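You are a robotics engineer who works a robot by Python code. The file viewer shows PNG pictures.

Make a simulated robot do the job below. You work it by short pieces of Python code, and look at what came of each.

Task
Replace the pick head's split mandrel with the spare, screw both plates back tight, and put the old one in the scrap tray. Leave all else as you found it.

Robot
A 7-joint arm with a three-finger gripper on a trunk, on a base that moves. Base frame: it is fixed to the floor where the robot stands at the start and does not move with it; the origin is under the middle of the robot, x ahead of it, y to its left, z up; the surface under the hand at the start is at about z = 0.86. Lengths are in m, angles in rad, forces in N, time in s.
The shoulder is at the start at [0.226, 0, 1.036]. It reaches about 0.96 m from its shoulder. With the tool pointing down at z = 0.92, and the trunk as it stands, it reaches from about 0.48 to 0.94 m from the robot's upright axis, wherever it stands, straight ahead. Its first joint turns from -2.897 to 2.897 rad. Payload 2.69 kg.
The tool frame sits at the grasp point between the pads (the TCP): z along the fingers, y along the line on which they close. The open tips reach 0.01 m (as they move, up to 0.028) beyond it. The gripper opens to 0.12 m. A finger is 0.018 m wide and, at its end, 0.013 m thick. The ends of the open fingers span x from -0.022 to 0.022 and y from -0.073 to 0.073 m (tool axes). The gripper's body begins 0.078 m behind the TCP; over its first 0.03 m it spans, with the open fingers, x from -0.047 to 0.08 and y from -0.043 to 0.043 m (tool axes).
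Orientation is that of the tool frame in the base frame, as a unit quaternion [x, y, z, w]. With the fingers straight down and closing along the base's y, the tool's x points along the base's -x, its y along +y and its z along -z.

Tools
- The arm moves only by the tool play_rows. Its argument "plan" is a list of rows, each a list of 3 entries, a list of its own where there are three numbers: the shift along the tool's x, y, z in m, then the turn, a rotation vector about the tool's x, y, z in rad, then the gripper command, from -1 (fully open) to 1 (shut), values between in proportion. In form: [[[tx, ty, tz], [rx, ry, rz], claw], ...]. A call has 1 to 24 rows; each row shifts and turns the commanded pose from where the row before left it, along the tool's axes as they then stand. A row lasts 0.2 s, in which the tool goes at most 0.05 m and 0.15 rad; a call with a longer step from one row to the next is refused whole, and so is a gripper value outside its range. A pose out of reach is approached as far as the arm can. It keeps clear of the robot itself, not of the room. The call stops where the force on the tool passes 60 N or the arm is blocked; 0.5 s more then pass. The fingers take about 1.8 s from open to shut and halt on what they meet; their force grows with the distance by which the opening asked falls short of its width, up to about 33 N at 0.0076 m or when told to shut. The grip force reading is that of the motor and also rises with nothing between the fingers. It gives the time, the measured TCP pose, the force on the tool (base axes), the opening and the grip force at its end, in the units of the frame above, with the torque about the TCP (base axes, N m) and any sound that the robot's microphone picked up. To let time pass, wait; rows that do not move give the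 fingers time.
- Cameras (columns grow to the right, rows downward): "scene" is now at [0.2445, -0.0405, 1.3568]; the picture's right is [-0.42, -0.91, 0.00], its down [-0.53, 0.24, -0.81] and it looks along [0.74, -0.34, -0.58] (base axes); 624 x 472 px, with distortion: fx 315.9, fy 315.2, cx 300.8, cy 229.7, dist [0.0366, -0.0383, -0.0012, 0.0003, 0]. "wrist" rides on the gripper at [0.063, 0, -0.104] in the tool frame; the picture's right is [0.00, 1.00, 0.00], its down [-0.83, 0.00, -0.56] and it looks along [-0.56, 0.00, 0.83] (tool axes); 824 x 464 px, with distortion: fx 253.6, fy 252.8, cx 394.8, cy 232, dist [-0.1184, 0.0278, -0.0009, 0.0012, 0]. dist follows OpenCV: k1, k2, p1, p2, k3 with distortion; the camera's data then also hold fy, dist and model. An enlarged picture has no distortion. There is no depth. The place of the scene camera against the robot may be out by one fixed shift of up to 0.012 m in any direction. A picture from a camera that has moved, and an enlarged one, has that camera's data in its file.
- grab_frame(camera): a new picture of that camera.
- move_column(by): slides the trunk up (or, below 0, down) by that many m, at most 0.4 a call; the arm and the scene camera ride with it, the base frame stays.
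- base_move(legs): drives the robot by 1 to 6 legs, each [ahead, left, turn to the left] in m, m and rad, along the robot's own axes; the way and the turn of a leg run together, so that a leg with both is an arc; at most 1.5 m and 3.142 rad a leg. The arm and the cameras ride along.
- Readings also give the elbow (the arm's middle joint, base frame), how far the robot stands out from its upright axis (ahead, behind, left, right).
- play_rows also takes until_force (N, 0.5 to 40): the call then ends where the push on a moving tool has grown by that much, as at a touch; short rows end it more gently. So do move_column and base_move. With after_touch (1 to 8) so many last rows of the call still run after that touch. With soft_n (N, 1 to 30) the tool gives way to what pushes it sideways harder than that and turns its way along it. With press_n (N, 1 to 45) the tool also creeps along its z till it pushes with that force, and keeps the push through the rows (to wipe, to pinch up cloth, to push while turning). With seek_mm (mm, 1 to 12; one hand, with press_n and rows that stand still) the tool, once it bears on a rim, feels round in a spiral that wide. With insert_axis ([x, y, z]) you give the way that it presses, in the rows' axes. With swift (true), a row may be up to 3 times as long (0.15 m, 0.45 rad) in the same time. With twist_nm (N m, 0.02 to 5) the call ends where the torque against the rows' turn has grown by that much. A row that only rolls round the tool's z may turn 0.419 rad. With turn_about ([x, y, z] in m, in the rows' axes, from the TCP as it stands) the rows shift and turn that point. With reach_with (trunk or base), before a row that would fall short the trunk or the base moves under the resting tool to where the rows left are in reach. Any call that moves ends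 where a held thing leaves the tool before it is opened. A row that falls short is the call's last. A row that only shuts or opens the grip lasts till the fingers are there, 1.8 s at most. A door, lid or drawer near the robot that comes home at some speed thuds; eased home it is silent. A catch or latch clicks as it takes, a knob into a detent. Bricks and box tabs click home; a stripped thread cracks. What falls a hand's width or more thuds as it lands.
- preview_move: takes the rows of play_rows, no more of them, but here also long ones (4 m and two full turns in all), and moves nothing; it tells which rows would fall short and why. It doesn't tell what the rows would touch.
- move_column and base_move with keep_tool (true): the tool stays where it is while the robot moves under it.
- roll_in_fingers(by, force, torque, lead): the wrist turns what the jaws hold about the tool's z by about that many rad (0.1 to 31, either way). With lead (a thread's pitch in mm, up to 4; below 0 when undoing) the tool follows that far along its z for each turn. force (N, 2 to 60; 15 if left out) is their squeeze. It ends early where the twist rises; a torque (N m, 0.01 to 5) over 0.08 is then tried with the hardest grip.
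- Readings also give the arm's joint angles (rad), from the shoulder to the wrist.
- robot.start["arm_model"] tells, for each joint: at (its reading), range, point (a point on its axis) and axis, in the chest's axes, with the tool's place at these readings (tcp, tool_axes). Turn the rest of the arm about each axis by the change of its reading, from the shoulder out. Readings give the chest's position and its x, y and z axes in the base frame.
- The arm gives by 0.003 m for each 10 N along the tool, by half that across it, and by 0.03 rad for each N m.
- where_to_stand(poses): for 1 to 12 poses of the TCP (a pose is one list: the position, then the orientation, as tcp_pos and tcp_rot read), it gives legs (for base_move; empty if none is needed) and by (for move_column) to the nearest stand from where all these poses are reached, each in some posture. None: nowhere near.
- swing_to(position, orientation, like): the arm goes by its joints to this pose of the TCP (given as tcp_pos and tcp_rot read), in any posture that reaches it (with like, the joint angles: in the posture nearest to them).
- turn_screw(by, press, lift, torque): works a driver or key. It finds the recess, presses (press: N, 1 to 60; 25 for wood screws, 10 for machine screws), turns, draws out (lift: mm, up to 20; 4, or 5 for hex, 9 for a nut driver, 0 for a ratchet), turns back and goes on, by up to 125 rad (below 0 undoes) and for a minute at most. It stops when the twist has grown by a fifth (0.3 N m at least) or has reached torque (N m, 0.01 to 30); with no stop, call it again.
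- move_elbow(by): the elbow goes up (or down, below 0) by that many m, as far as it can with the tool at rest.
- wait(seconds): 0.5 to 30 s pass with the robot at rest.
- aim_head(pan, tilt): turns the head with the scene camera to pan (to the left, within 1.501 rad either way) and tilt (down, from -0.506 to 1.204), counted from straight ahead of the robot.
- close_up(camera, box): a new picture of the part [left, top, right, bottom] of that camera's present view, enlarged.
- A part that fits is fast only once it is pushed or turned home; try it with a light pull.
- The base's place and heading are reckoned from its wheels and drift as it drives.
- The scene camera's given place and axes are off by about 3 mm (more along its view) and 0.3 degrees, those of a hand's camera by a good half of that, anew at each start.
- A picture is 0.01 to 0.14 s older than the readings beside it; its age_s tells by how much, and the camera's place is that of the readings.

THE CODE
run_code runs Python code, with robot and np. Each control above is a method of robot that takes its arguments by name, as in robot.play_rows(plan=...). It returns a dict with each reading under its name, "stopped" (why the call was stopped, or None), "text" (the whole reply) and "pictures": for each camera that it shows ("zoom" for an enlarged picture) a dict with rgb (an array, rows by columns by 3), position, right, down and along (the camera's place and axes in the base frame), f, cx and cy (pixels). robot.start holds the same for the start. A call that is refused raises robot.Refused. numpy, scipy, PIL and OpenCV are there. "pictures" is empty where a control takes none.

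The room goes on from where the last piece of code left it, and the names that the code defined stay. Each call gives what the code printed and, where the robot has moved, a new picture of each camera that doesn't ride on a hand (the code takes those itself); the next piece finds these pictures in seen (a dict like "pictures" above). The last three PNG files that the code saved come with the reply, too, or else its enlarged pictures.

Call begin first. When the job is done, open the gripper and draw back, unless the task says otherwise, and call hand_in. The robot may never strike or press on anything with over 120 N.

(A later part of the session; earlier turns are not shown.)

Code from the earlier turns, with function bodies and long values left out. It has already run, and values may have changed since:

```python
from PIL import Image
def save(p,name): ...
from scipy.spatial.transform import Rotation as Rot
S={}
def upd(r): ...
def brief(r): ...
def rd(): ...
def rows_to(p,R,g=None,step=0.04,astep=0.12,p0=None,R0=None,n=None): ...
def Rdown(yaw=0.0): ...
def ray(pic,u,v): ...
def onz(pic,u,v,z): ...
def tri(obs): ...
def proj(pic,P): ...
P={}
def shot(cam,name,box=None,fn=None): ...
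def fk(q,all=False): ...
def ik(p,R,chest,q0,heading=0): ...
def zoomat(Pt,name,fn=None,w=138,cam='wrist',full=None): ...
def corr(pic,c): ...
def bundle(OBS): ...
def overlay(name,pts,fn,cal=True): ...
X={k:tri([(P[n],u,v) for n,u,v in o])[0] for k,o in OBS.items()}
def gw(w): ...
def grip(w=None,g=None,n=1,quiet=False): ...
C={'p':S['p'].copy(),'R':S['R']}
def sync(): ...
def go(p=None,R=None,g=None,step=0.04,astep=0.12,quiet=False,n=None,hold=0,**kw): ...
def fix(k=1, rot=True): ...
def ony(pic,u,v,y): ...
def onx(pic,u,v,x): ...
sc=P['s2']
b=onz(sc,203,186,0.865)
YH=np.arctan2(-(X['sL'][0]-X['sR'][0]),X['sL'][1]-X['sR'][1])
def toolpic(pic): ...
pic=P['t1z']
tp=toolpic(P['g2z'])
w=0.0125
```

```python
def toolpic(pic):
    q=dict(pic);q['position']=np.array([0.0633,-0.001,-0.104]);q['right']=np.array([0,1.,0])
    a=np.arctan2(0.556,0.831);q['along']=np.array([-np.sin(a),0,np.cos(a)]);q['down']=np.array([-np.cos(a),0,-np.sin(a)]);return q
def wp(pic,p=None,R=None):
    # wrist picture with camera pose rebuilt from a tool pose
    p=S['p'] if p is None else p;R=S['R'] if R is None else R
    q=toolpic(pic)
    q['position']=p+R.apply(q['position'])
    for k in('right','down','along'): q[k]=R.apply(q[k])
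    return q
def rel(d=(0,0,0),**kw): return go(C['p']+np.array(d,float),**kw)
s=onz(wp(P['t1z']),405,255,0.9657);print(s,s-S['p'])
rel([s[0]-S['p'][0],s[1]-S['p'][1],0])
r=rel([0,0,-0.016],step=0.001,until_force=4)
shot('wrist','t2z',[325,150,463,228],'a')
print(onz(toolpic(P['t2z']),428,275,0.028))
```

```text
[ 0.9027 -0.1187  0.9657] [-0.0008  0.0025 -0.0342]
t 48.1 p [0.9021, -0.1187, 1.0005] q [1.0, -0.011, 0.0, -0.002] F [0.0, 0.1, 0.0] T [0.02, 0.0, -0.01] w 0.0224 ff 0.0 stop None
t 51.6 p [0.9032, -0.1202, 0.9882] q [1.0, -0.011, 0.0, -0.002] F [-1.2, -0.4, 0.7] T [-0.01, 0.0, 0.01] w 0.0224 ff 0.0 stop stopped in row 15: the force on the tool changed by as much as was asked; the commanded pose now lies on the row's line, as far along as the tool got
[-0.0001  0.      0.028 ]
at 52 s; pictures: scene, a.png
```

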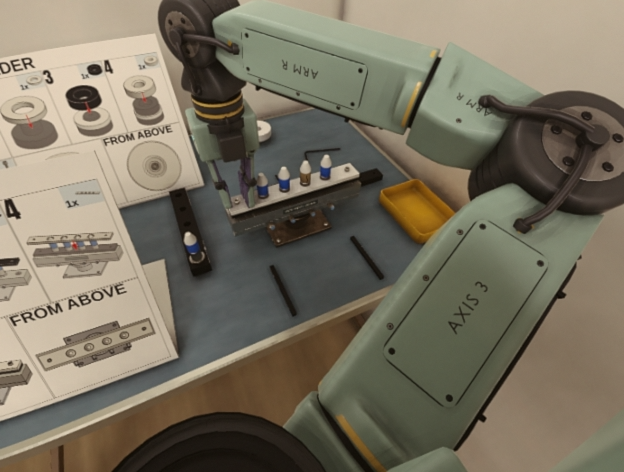

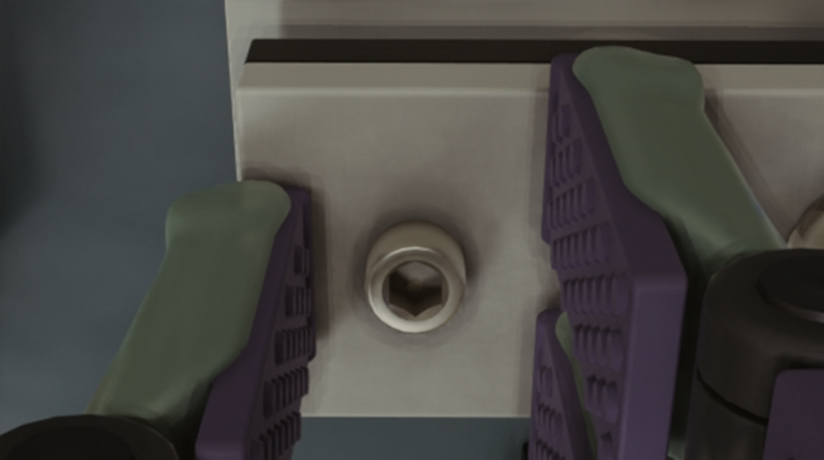

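```python
s=onz(toolpic(P['t2z']),414,291,0.0222);print(s)
rel([-0.0004,0.0015,0.0009],hold=2)
grip(g=1.0,n=2)
r=rd();brief(r)
shot('wrist','t3z',[325,150,463,228],'a')
```

```text
[ 0.001  -0.0013  0.0222]
t 52.3 p [0.9026, -0.1177, 0.9891] q [1.0, -0.011, 0.0, -0.002] F [-0.4, -0.3, 1.0] T [0.02, -0.02, -0.03] w 0.0224 ff 0.1 stop None
t 53.5 p [0.903, -0.1173, 0.9889] q [1.0, -0.011, 0.0, -0.003] F [2.3, 2.0, -0.5] T [0.03, -0.04, 0.0] w 0.0054 ff 31.9 stop None
t 54.0 p [0.903, -0.1173, 0.9889] q [1.0, -0.011, 0.0, -0.003] F [2.3, 2.5, -0.1] T [0.03, -0.01, 0.05] w 0.0054 ff 32.1 stop None
at 54 s; pictures: scene, a.png
```

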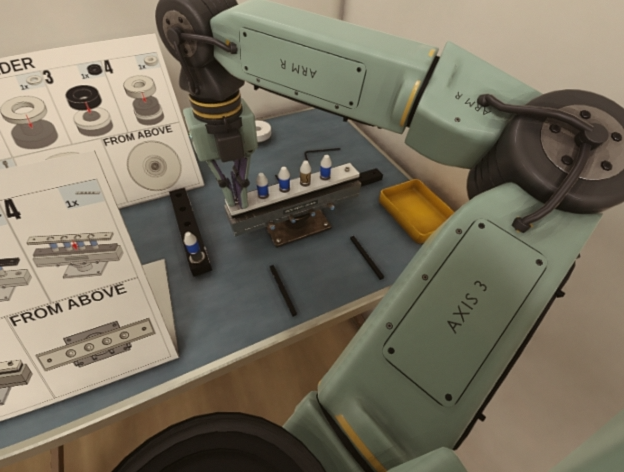

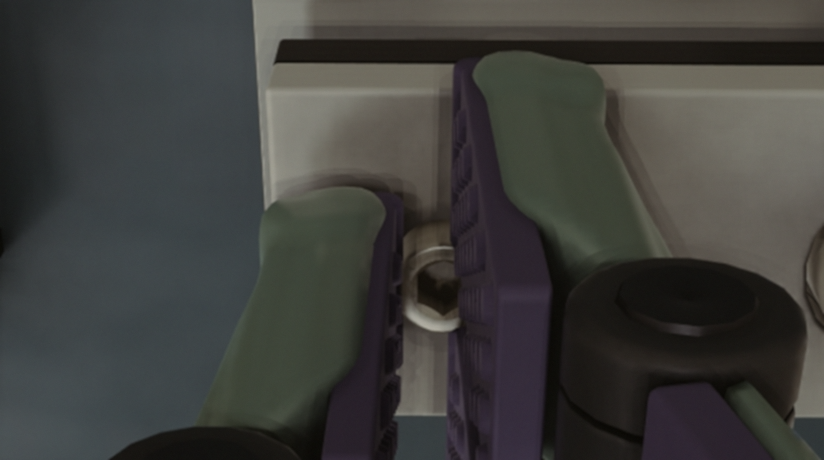

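```python
def spin(a,about=(0,0,0),n=None,hold=3,quiet=False,dz=0.0,**kw):
    # turn about the tool's z through a point (tool axes); a>0 tightens
    n=n or max(1,int(np.ceil(abs(a)/0.05)))
    rows=[[[0,0,float(dz/n)],[0,0,float(a/n)],S['g']]]*n+[[[0,0,0],[0,0,0],S['g']]]*hold
    r=upd(robot.play_rows(plan=rows,turn_about=[float(x) for x in about],**kw))
    if r.get('stopped'): sync()
    else:
        piv=C['p']+C['R'].apply(about)+C['R'].apply([0,0,dz]);C['R']=C['R']*Rot.from_rotvec([0,0,a]);C['p']=piv-C['R'].apply(about)
    if not quiet: brief(r)
    return r
for i in range(4):
    r=spin(-0.1,about=(0,0.0012,0),n=4,twist_nm=1.0)
    if r.get('stopped'): break
shot('wrist','t4z',[325,150,463,228],'a')
```

```text
t 55.5 p [0.9027, -0.1173, 0.9889] q [0.999, 0.04, 0.003, -0.003] F [1.3, 4.0, 0.1] T [0.08, 0.03, 0.03] w 0.0054 ff 31.7 stop None
t 57.0 p [0.9026, -0.1173, 0.989] q [0.996, 0.089, 0.003, -0.003] F [1.9, 2.0, 0.0] T [0.02, -0.05, -0.03] w 0.0054 ff 32.1 stop None
t 58.5 p [0.9024, -0.1174, 0.989] q [0.99, 0.138, 0.002, -0.002] F [1.3, 3.1, 1.3] T [0.0, 0.0, -0.01] w 0.0054 ff 31.5 stop None
t 60.0 p [0.9023, -0.1174, 0.989] q [0.982, 0.188, 0.003, -0.003] F [1.6, 3.5, 0.0] T [0.02, 0.0, 0.04] w 0.0054 ff 31.6 stop None
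at 60 s; pictures: scene, a.png
```

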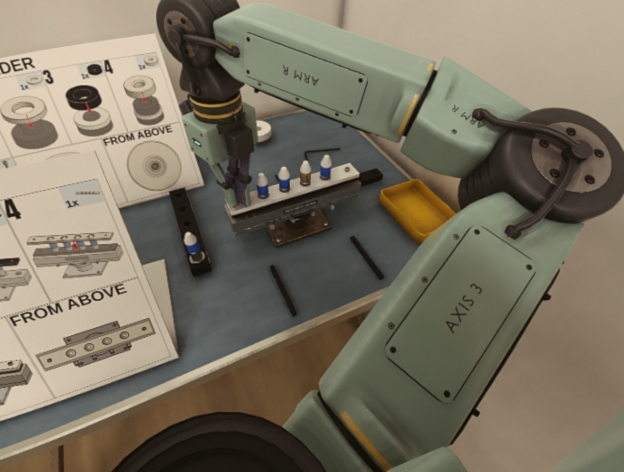

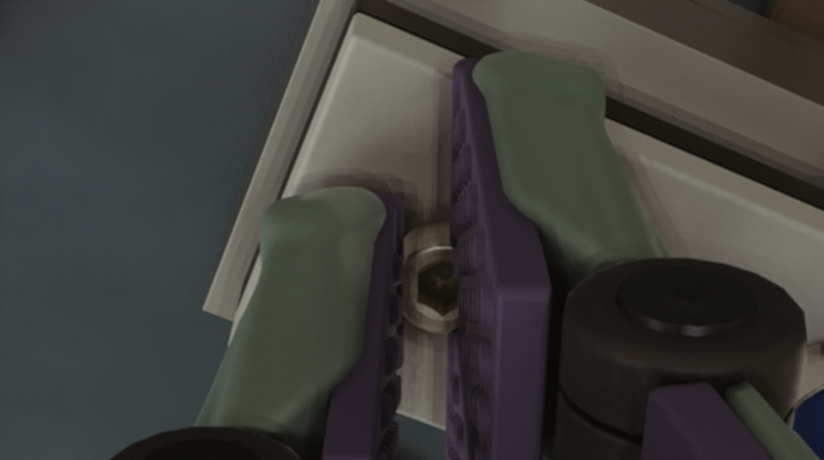

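```python
grip(0.0224,n=1)
spin(0.4,about=(0,0.0012,0))
shot('wrist','t5z',[325,150,463,228],'a')
a=P['t2z']['rgb'][200:360,340:520];b=P['t5z']['rgb'][200:360,340:520]
Image.fromarray(np.hstack([a,b]).astype(np.uint8)).resize((1080,480),Image.LANCZOS).save('b.png')
```

```text
t 60.8 p [0.9023, -0.1181, 0.9891] q [0.982, 0.188, 0.001, -0.001] F [-0.7, 0.4, 0.2] T [0.02, 0.0, 0.02] w 0.0222 ff 0.1 stop None
t 63.1 p [0.9024, -0.1176, 0.9893] q [1.0, -0.01, 0.001, -0.001] F [0.1, 0.2, -1.2] T [0.02, -0.01, -0.01] w 0.0222 ff 0.1 stop None
at 63 s; pictures: scene, a.png, b.png
```

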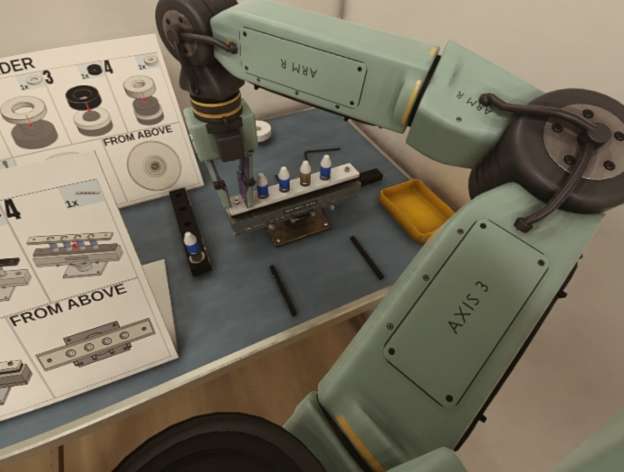

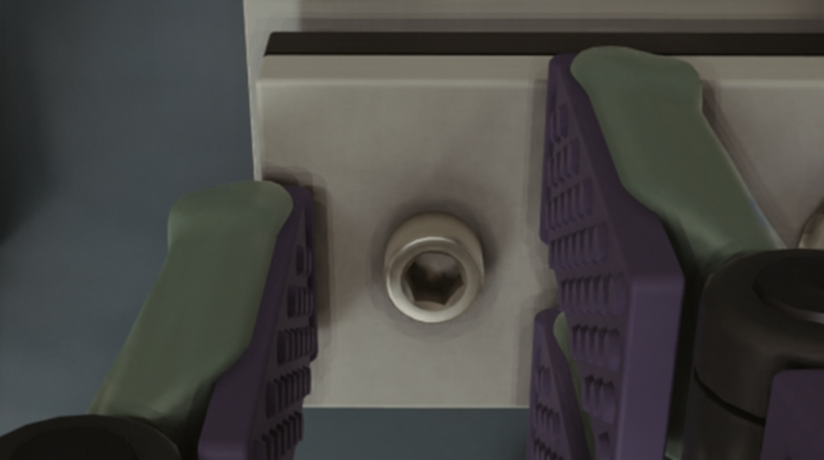

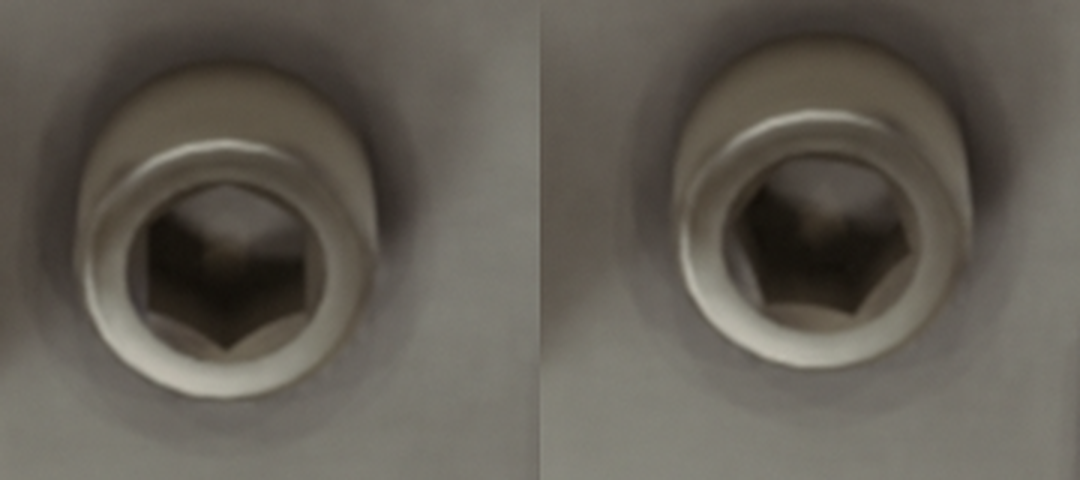

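```python
rel([0.0005,0.0003,0])
r=upd(robot.roll_in_fingers(by=-6.28,force=15,lead=-1.0));sync();print(r['text'])
shot('wrist','t6z',[325,150,463,228],'a');shot('scene','b',[190,140,290,230])
```

```text
t 63.5 p [0.9019, -0.1175, 0.9898] q [1.0, -0.009, 0.001, -0.001] F [-0.1, 0.2, 0.6] T [-0.03, 0.03, 0.01] w 0.0222 ff 0.1 stop None
time_s: 110.8
tcp_pos: [0.9022, -0.119, 0.9911]
tcp_rot: [0.58, 0.815, 0.005, 0.003]
contact_force: [0.9, 0.0, 0.7]
mean force: [0.25, -0.14, 0.06]
wrist_torque: [0.01, 0.01, 0.0]
width: 0.0
finger_force: 26.9
joint angles: [1.285, 1.745, -1.169, 1.943, -1.253, 1.857, -1.159]
elbow: [0.6267, -0.3243, 1.114]
trunk travel left (down, up): [-0.612, 0.001]
robot x, y, heading: [0.2692, -0.0024, 0.005]
stands out: [0.682, 0.306, 0.306, 0.397]
chest position: [0.395, -0.0003, 1.0355]
chest axes: [[1.0, 0.0049, 0.0], [-0.0049, 1.0, 0.0], [0.0, 0.0, 1.0]]
head pan, tilt: [-0.452, 0.848]
fingers rolled: -5.445
strokes: 3
stopped: the grip shut on nothing
at 111 s; pictures: scene, a.png, b.png
```

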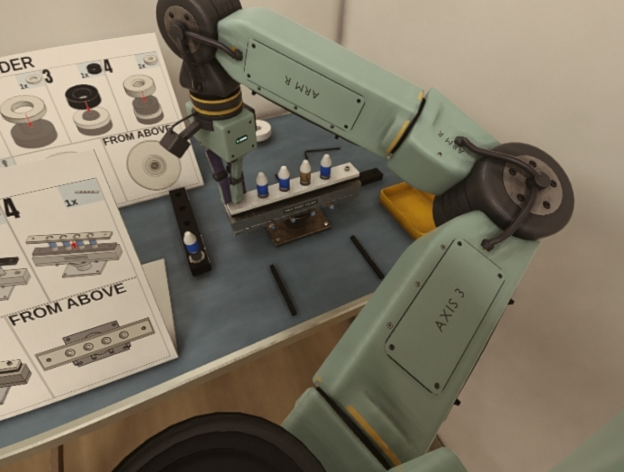

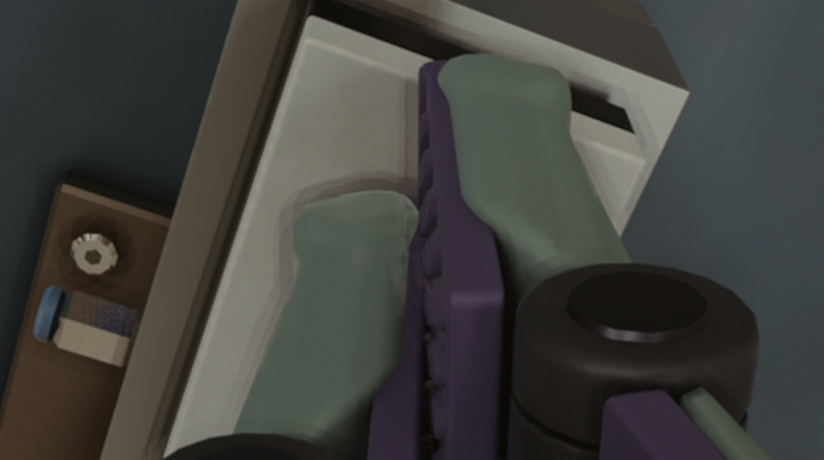

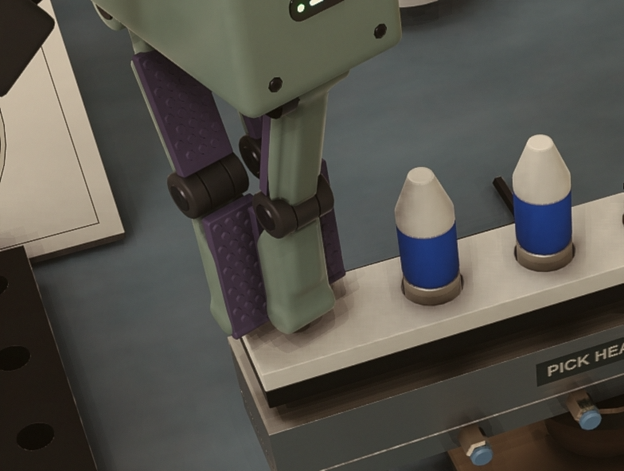

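```python
grip(0.022)
shot('wrist','t7z',[325,150,463,228],'a');shot('scene','b',[205,175,265,220])
```

```text
t 111.6 p [0.9021, -0.1191, 0.991] q [0.58, 0.815, 0.005, 0.003] F [-0.3, 0.4, -0.3] T [-0.01, 0.01, -0.01] w 0.022 ff 0.1 stop None
at 112 s; pictures: scene, a.png, b.png
```

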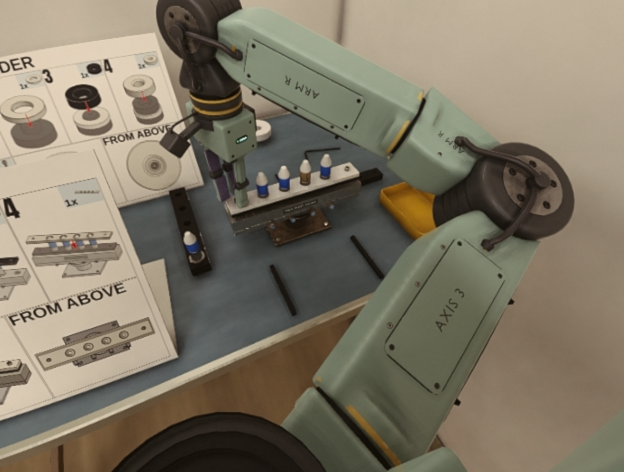

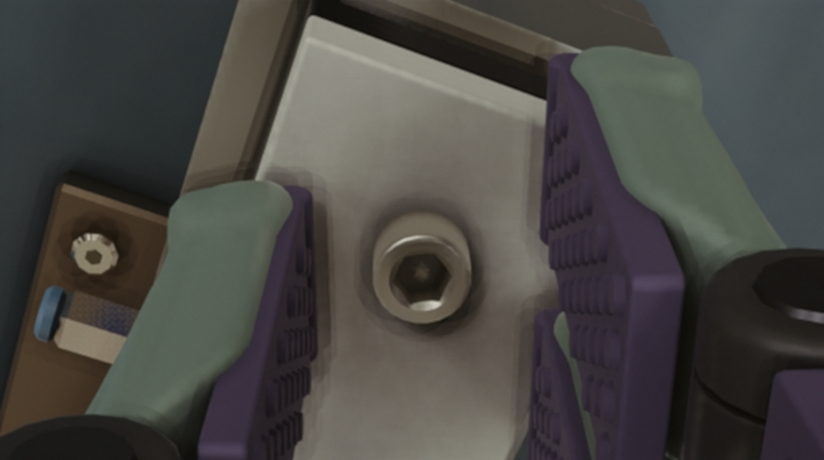

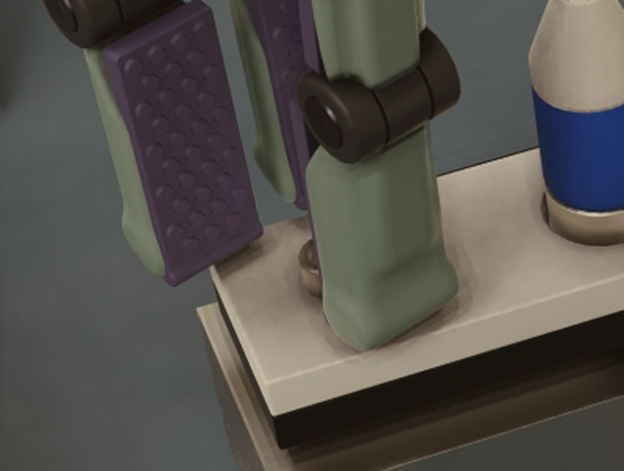

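```python
def tipext(w): return 0.028-(0.058-np.sqrt(0.058**2-(w/2-0.018)**2))
s=onz(toolpic(P['t7z']),422,279,S['p'][2]-0.9675);print(s, S['p']+S['R'].apply(s))
SL=S['p']+S['R'].apply(s)
grip(0.016)
Rn=Rdown(-np.pi+YH)
go([SL[0],SL[1]+0.001,0.9905],Rn,hold=2)
go([SL[0],SL[1]+0.001,0.9880],Rn,hold=2)
shot('wrist','t8z',[325,150,463,228],'a')
grip(g=1.0,n=2)
shot('wrist','t9z',[325,150,463,228],'b')
```

```text
[ 0.0016 -0.0006  0.0235] [ 0.9013 -0.1177  0.9675]
t 112.2 p [0.9021, -0.119, 0.991] q [0.58, 0.815, 0.005, 0.003] F [-0.3, -0.2, -0.4] T [0.02, 0.03, -0.01] w 0.0161 ff 0.1 stop None
t 116.1 p [0.9024, -0.117, 0.9919] q [1.0, -0.008, -0.001, -0.002] F [0.3, 0.1, -0.3] T [-0.03, 0.03, -0.02] w 0.0161 ff 0.0 stop None
t 116.8 p [0.9024, -0.1183, 0.9904] q [1.0, -0.007, -0.001, -0.002] F [0.4, 0.0, -0.2] T [-0.02, 0.02, 0.02] w 0.0161 ff 0.0 stop None
t 118.0 p [0.9029, -0.1185, 0.9901] q [1.0, -0.007, -0.001, -0.001] F [2.2, -0.7, -0.8] T [-0.02, -0.04, 0.01] w 0.0052 ff 31.7 stop None
at 118 s; pictures: scene, a.png, b.png
```

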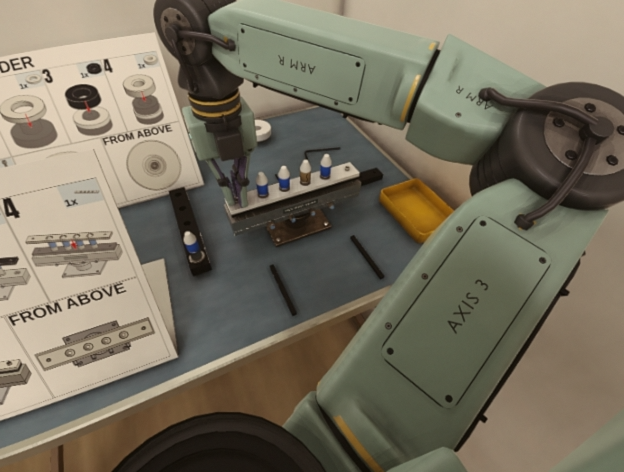

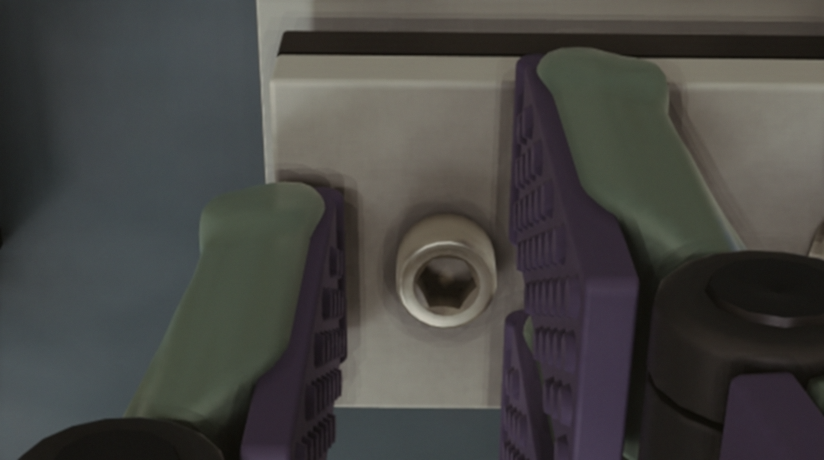

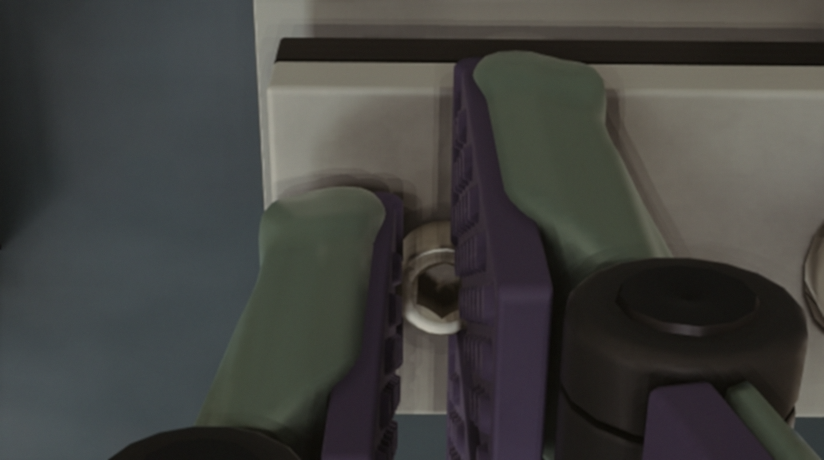

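```python
grip(0.016)
r=rel([0.0003,0,-0.006],step=0.0005,until_force=3)
rel([0,0,0.0005],hold=2)
grip(g=1.0,n=2)
shot('wrist','t9z',[325,150,463,228],'a')
r=upd(robot.roll_in_fingers(by=-12.5,force=15,lead=-1.0));sync();print(r['text'])
shot('wrist','t6z',[325,150,463,228],'b');shot('scene','c',[205,175,265,220])
```

```text
t 118.6 p [0.9019, -0.118, 0.9902] q [1.0, -0.007, -0.001, -0.001] F [0.5, 0.8, 0.4] T [-0.04, -0.02, 0.04] w 0.0161 ff 0.0 stop None
t 120.5 p [0.9024, -0.1181, 0.9884] q [1.0, -0.007, -0.001, -0.001] F [0.0, 0.2, 0.8] T [0.0, -0.01, -0.02] w 0.0161 ff 0.1 stop stopped in row 7: the force on the tool changed by as much as was asked; the commanded pose now lies on the row's line, as far along as the tool got
t 121.2 p [0.9025, -0.1181, 0.9884] q [1.0, -0.007, -0.001, -0.001] F [-0.3, 0.0, -0.2] T [-0.02, 0.0, 0.0] w 0.0161 ff 0.0 stop None
t 122.4 p [0.9029, -0.1181, 0.9873] q [1.0, -0.007, 0.002, 0.0] F [3.0, -0.6, 0.0] T [-0.04, -0.07, 0.01] w 0.0051 ff 32.1 stop None
time_s: 180.3
tcp_pos: [0.9014, -0.1207, 0.9889]
tcp_rot: [0.05, 0.999, 0.0, 0.005]
contact_force: [0.0, 0.3, -0.8]
mean force: [0.23, -0.15, -0.07]
wrist_torque: [-0.01, 0.01, 0.0]
width: 0.0127
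finger_force: 0.0
joint angles: [1.22, 1.597, -1.082, 1.953, -1.356, 2.009, -2.248]
elbow: [0.6505, -0.3251, 1.0646]
trunk travel left (down, up): [-0.616, -0.002]
robot x, y, heading: [0.2692, -0.0024, 0.005]
stands out: [0.682, 0.306, 0.306, 0.399]
chest position: [0.3957, -0.0002, 1.038]
chest axes: [[1.0, 0.0049, 0.0], [-0.0049, 1.0, 0.0], [0.0, 0.0, 1.0]]
head pan, tilt: [-0.452, 0.848]
fingers rolled: -12.497
strokes: 5
at 180 s; pictures: scene, a.png, b.png, c.png
```

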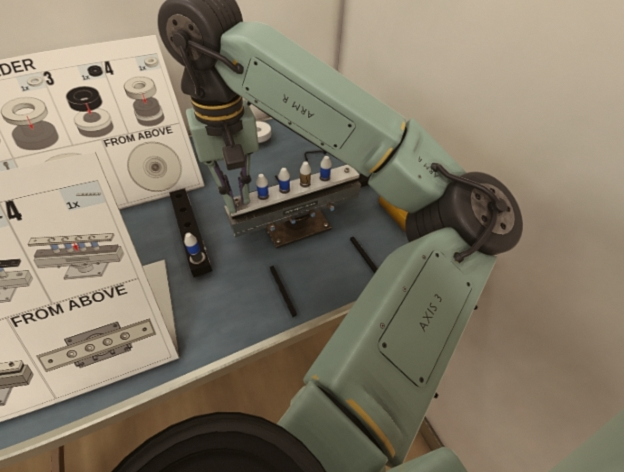

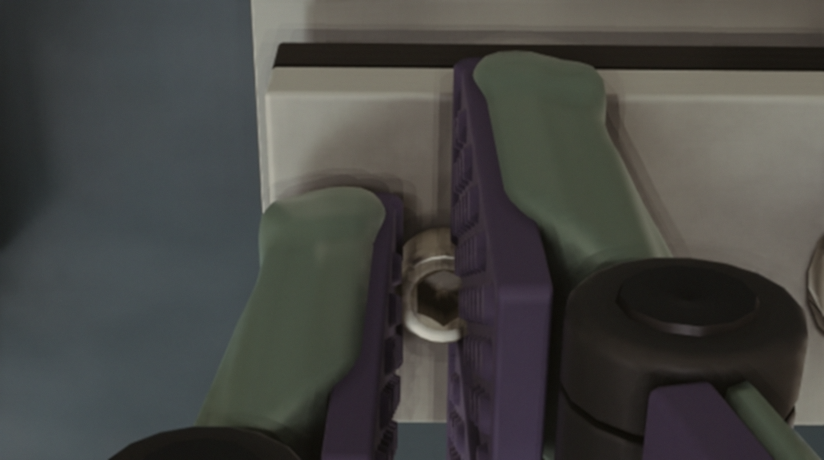

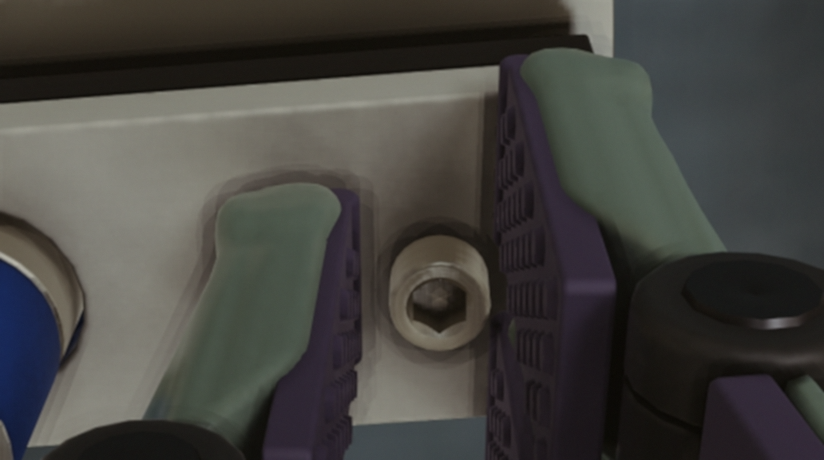

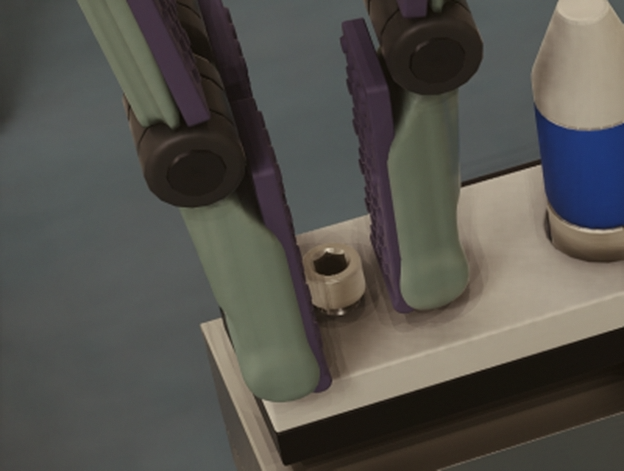

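```python
r=upd(robot.move_elbow(by=0.07));sync();brief(r);print(r['elbow'])
r=upd(robot.roll_in_fingers(by=-19,force=15,lead=-1.0));sync();print(r['text'])
shot('wrist','t6z',[325,150,463,228],'b');shot('scene','c',[205,175,265,220])
```

```text
t 181.3 p [0.9014, -0.1207, 0.9889] q [0.05, 0.999, -0.002, 0.002] F [0.6, -0.1, -0.4] T [-0.03, -0.04, -0.03] w 0.0127 ff 0.0 stop None
[0.6176, -0.3271, 1.1279]
time_s: 219.2
tcp_pos: [0.9039, -0.1193, 0.9977]
tcp_rot: [0.475, 0.88, -0.003, 0.002]
contact_force: [0.5, 0.4, 0.3]
mean force: [0.07, -0.11, 0.18]
wrist_torque: [0.04, 0.0, 0.02]
width: 0.0002
finger_force: 26.9
joint angles: [1.326, 1.885, -1.258, 1.937, -1.168, 1.737, -1.454]
elbow: [0.6069, -0.3197, 1.1614]
trunk travel left (down, up): [-0.616, -0.002]
robot x, y, heading: [0.2692, -0.0024, 0.005]
stands out: [0.684, 0.306, 0.306, 0.395]
chest position: [0.3957, -0.0002, 1.0381]
chest axes: [[1.0, 0.0049, 0.0], [-0.0049, 1.0, 0.0], [0.0, 0.0, 1.0]]
head pan, tilt: [-0.452, 0.848]
fingers rolled: -1.082
strokes: 2
stopped: the grip shut on nothing
at 219 s; pictures: scene, b.png, c.png
```

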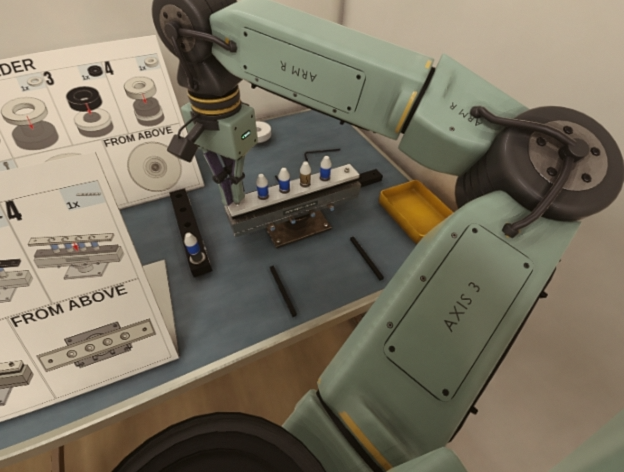

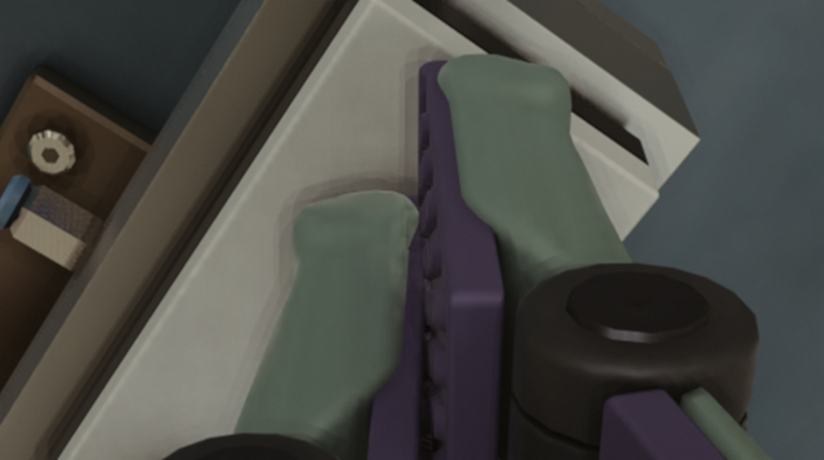

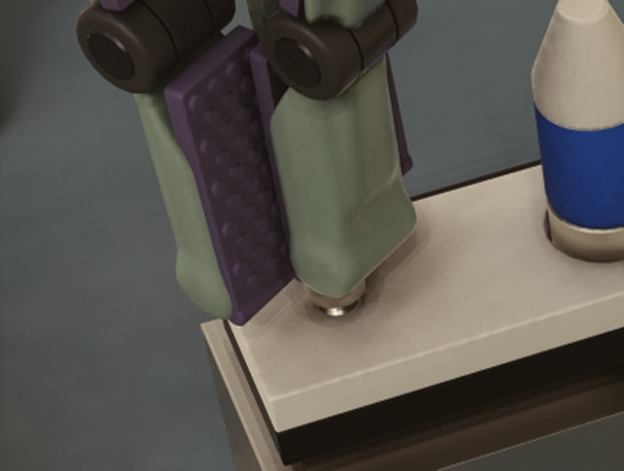

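```python
grip(0.022)
SL=np.array([0.9027,-0.1190,0.966])
Rn=Rdown(-np.pi+YH)
go([SL[0],SL[1]+0.0012,0.998],Rn,hold=2);fix()
def look(name='lk',fn='a'): return shot('wrist',name,[325,150,463,228],fn)
look();shot('scene','sL0',[205,175,265,220],'b')
print(S['r']['joint angles'],S['r']['elbow'])
```

```text
t 220.0 p [0.9039, -0.1192, 0.9977] q [0.475, 0.88, -0.003, 0.002] F [0.0, 0.5, 0.2] T [0.02, -0.02, -0.01] w 0.0219 ff 0.1 stop None
t 224.4 p [0.901, -0.1169, 0.9973] q [1.0, -0.007, -0.001, 0.001] F [1.0, 0.9, 0.2] T [0.02, -0.01, 0.01] w 0.0219 ff 0.0 stop None
err mm [ 0.3 -0.7 -0.3] rot [-0.002   0.      0.0056]
[1.356, 1.988, -1.321, 1.929, -1.093, 1.642, 0.672] [0.6003, -0.3086, 1.1874]
at 225 s; pictures: scene, a.png, b.png
```

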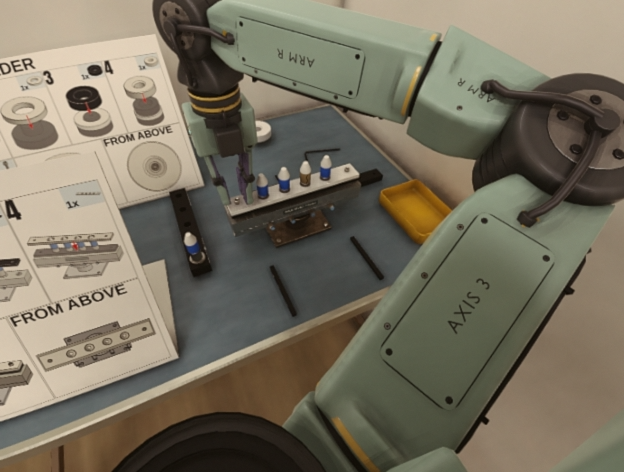

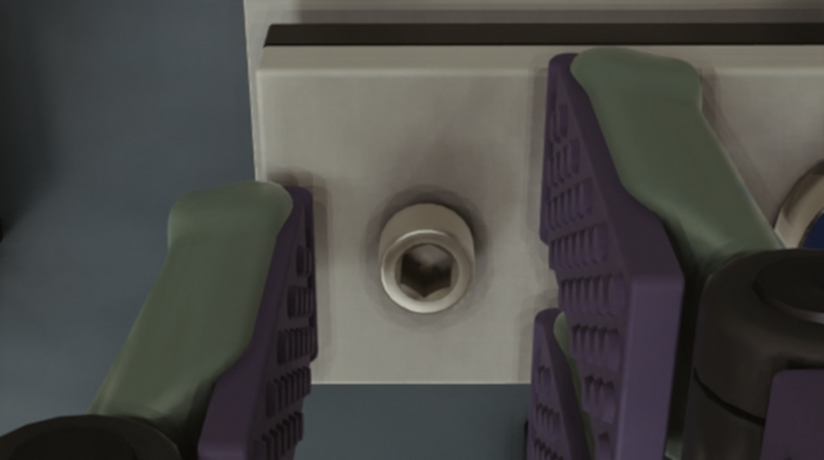

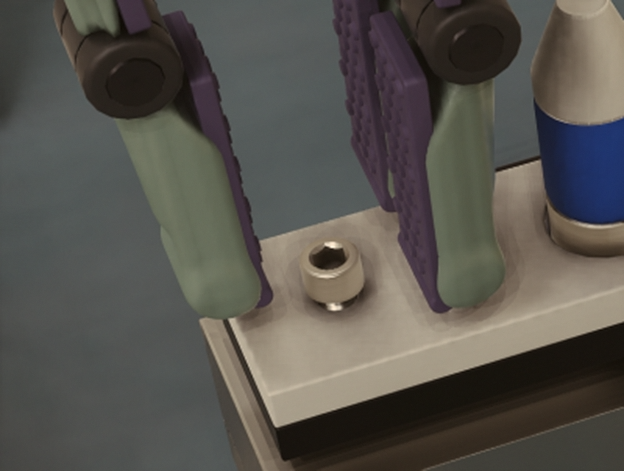

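```python
ECC=(0,0.0012,0)
def st(r): return 'z %.4f F %s Tz %.2f w %.4f'%(r['tcp_pos'][2],r['contact_force'],r['wrist_torque'][2],r['width'])
def stroke(a,dz=0.0,g=1.0,wopen=0.017,**kw):
    r=grip(g=g,n=2,quiet=True);s0=st(r)
    r=spin(a,about=ECC,n=int(np.ceil(abs(a)/0.148)),hold=0,dz=dz,quiet=True,**kw);s1=st(r)
    print(' shut:',s0,'| turned:',s1,r.get('stopped') or '')
    return r
def back(a,wopen=0.017,dz=0.0):
    grip(wopen,quiet=True)
    return spin(a,about=ECC,n=int(np.ceil(abs(a)/0.148)),hold=0,quiet=True,dz=dz)
grip(0.017)
rel([0,0.0008,-0.0085],hold=2)
spin(1.57,about=ECC,n=11,hold=0)
for i in range(4):
    stroke(-3.14,dz=-0.0005); r=back(3.14,dz=0.0002)
print(r['joint angles'],r['elbow'])
spin(-1.57,about=ECC,n=11,hold=0)
look();shot('scene','sL1',[205,175,265,220],'b')
```

```text
t 225.5 p [0.903, -0.1186, 0.9978] q [1.0, -0.012, 0.0, 0.001] F [0.0, 0.3, 0.6] T [0.03, 0.0, -0.01] w 0.0166 ff 0.1 stop None
t 226.2 p [0.9042, -0.1184, 0.9891] q [1.0, -0.012, -0.001, 0.001] F [-1.2, 0.1, 0.1] T [0.01, -0.02, -0.02] w 0.0166 ff 0.0 stop None
t 228.8 p [0.9054, -0.1188, 0.9888] q [-0.699, 0.716, 0.0, 0.002] F [0.6, -0.6, 0.2] T [0.0, 0.01, 0.06] w 0.0166 ff 0.1 stop None
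 shut: z 0.9882 F [-3.2, -1.0, 0.2] Tz -0.04 w 0.0067 | turned: z 0.9890 F [-3.5, -0.3, 0.0] Tz 0.03 w 0.0067 
 shut: z 0.9881 F [-2.7, -1.7, -0.1] Tz -0.04 w 0.0072 | turned: z 0.9886 F [-1.0, 0.7, 1.5] Tz -0.03 w 0.0065 
 shut: z 0.9881 F [-0.7, -2.3, 0.2] Tz -0.02 w 0.0071 | turned: z 0.9882 F [-1.2, -2.9, -0.1] Tz -0.04 w 0.0062 
 shut: z 0.9881 F [-1.9, -1.5, -0.6] Tz 0.02 w 0.0068 | turned: z 0.9883 F [-4.8, 0.8, -0.1] Tz 0.00 w 0.0062 
[1.356, 1.972, -1.335, 1.946, -1.112, 1.625, 2.248] [0.599, -0.311, 1.1871]
t 280.5 p [0.9019, -0.116, 0.9879] q [1.0, -0.009, 0.004, -0.001] F [-0.4, 0.7, 0.5] T [-0.02, 0.02, -0.03] w 0.0167 ff 0.1 stop None
at 281 s; pictures: scene, a.png, b.png
```

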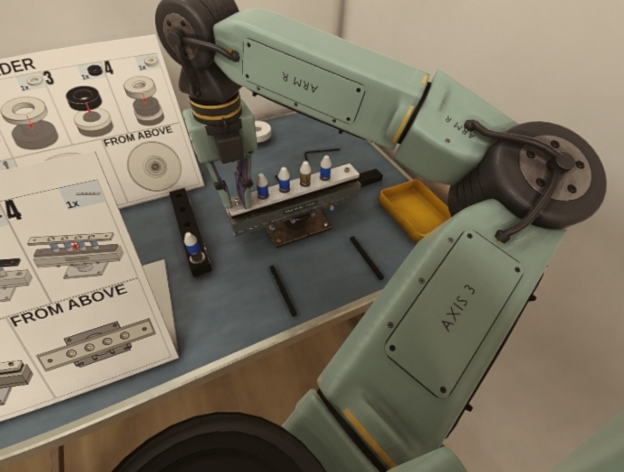

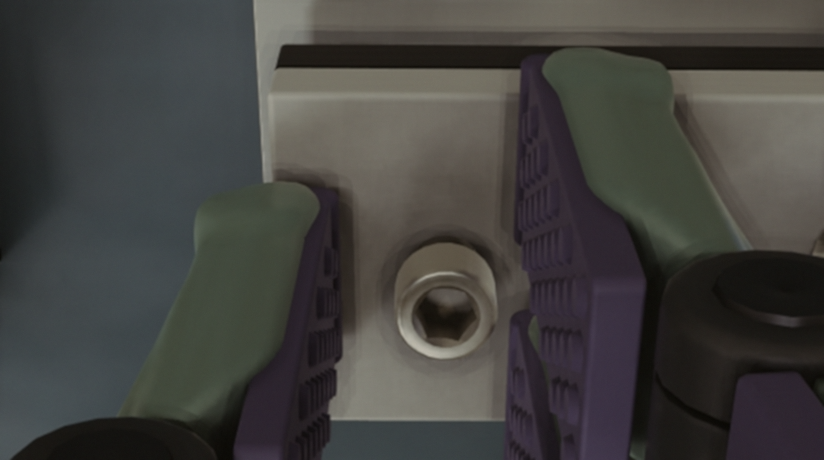

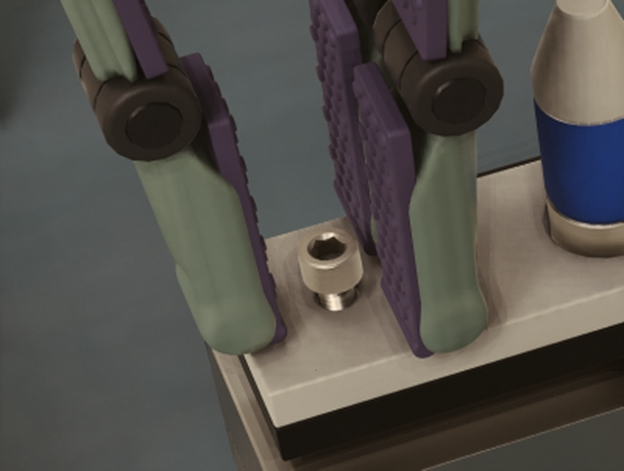

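```python
def pulltest(d=0.004):
    z0=S['p'][2]
    rows=[[[0,0,-d/4],[0,0,0],S['g']]]*4+[[[0,0,0],[0,0,0],S['g']]]*3
    r=upd(robot.play_rows(plan=rows));F=r.get('mean force',r['contact_force']);dz=S['p'][2]-z0
    upd(robot.play_rows(plan=[[[0,0,d/2],[0,0,0],S['g']]]*2))
    print('  pull: dz %.4f F'%dz,F);return F[2],dz
rel([0,-0.0005,0.002])
spin(1.57,about=ECC,n=11,hold=0,quiet=True)
for i in range(8):
    stroke(-3.14,dz=-0.0005)
    if i%2==1:
        F,dz=pulltest()
        if F>-2.5: print('free?');break
    r=back(3.14,dz=0.0002)
print(i,S['r']['joint angles'],S['r']['elbow'])
look();shot('scene','sL2',[205,175,265,220],'b')
```

```text
t 281.0 p [0.9025, -0.1178, 0.9899] q [1.0, -0.01, 0.004, -0.001] F [0.0, -0.7, -0.6] T [0.0, 0.02, -0.01] w 0.0167 ff 0.1 stop None
 shut: z 0.9914 F [-2.0, -1.7, 0.2] Tz -0.02 w 0.0060 | turned: z 0.9905 F [-3.6, 1.3, -0.2] Tz -0.01 w 0.0060 
 shut: z 0.9907 F [0.0, 0.2, 0.1] Tz 0.00 w 0.0067 | turned: z 0.9911 F [-3.1, 0.7, 0.5] Tz -0.01 w 0.0067 
  pull: dz 0.0035 F [0.19, -0.08, 0.15]
free?
1 [1.326, 1.859, -1.251, 1.946, -1.182, 1.745, -0.841] [0.61, -0.3233, 1.1499]
at 303 s; pictures: scene, a.png, b.png
```

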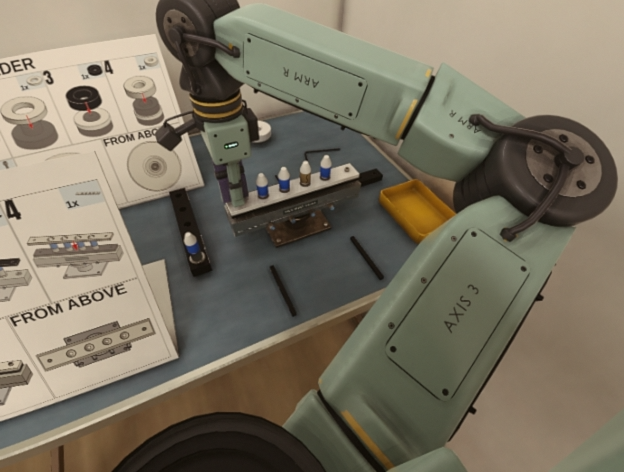

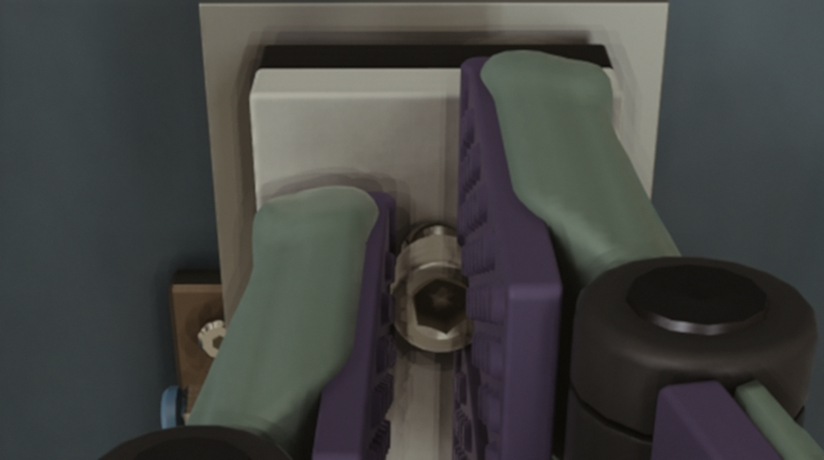

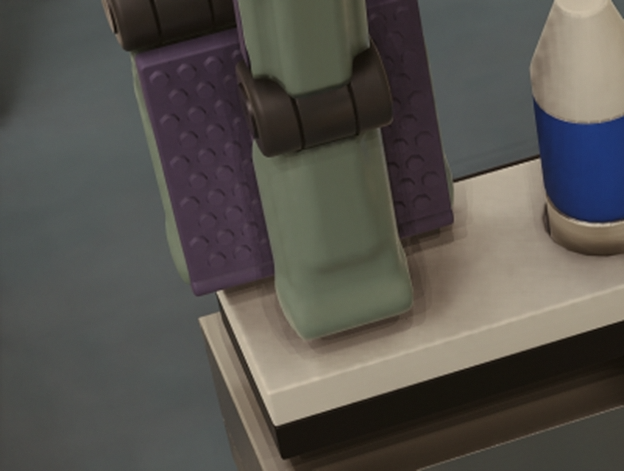

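```python
r=rel([0,0,0.035],step=0.002,until_force=8)
look();shot('scene','b',[195,155,275,215])
```

```text
t 306.9 p [0.902, -0.1186, 1.0252] q [0.715, 0.699, 0.001, 0.0] F [-0.5, -0.3, -0.4] T [0.03, -0.02, 0.03] w 0.0067 ff 32.5 stop None
at 307 s; pictures: scene, a.png, b.png
```

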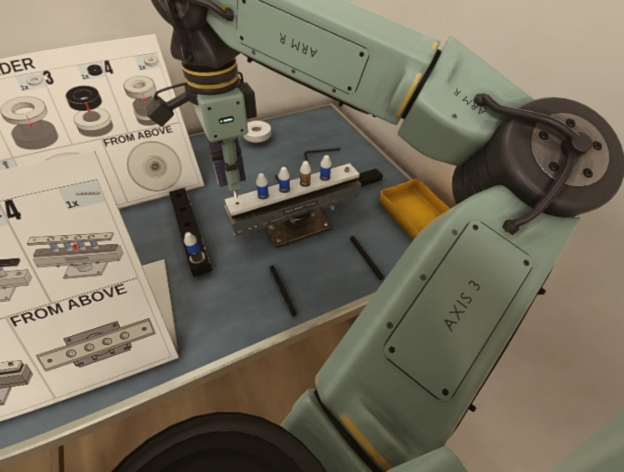

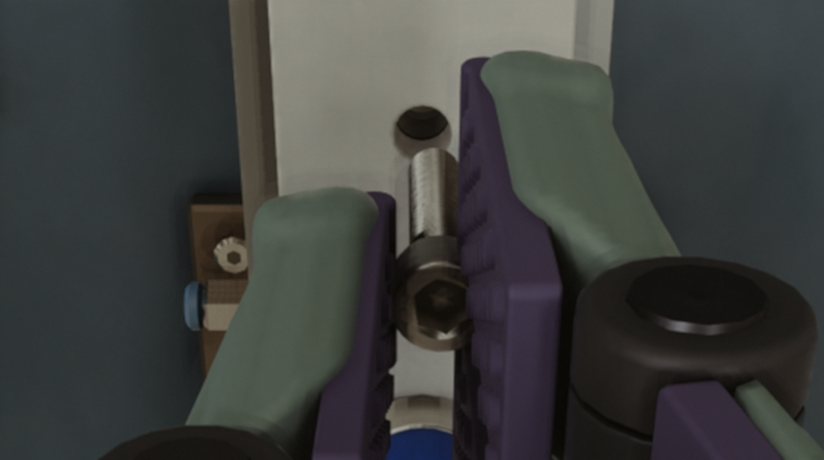

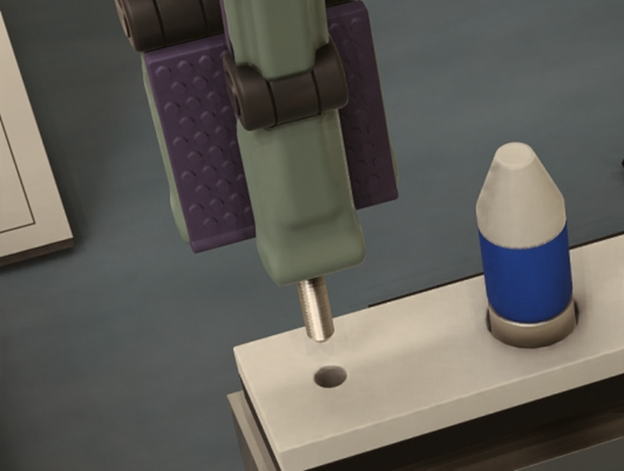

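```python
tp=toolpic(P['lk']);print(P['lk']['f'],P['lk']['cx'],P['lk']['cy'])
print('hole',onz(tp,422,131,S['p'][2]-0.9605))
for z in (0.05,0.053,0.056): print('tip near edge',onz(tp,434,149,z))
print('head top',onz(tp,440,307,0.0185))
go([0.902,-0.1186,1.09])
go([0.96,-0.30,1.09],Rdown(-np.pi+YH))
go([X['h2'][0],X['h2'][1]+0.001,1.03]);print(S['r']['elbow'],S['r']['joint angles'],S['r']['stands out'])
go([X['h2'][0],X['h2'][1]+0.001,0.945]);fix();print(S['r']['elbow'])
shot('wrist','hz',[325,135,463,213],'a');shot('wrist','b')
```

```text
1458.7 417.5 483.0
hole [ 0.0012 -0.0005  0.0647]
tip near edge [0.0045 0.0008 0.05  ]
tip near edge [0.0034 0.0009 0.053 ]
tip near edge [0.0022 0.0009 0.056 ]
head top [0.0011 0.0011 0.0185]
t 307.8 p [0.9006, -0.1193, 1.0883] q [0.715, 0.699, 0.001, 0.0] F [0.8, 0.1, -0.9] T [-0.01, -0.02, -0.04] w 0.0067 ff 32.8 stop None
t 311.0 p [0.9605, -0.3011, 1.0874] q [1.0, -0.011, 0.0, -0.002] F [1.0, 0.0, 0.0] T [0.02, -0.01, -0.01] w 0.0067 ff 32.4 stop None
t 312.4 p [0.9519, -0.45, 1.0257] q [1.0, -0.01, 0.0, -0.002] F [-0.7, 0.5, -0.2] T [-0.01, 0.0, -0.02] w 0.0064 ff 32.3 stop None
[0.6361, -0.31, 1.1655] [1.258, 1.927, -1.539, 0.888, -1.304, 1.817, -0.307] [0.767, 0.306, 0.306, 0.501]
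t 313.4 p [0.953, -0.4505, 0.943] q [1.0, -0.01, 0.001, -0.001] F [-0.6, 0.1, 0.0] T [-0.02, -0.01, -0.03] w 0.0064 ff 33.0 stop None
err mm [-1.4542 -1.2994 -1.6   ] rot [ 0.002  -0.      0.0016]
[0.6157, -0.33, 1.1286]
at 314 s; pictures: scene, a.png, b.png
```

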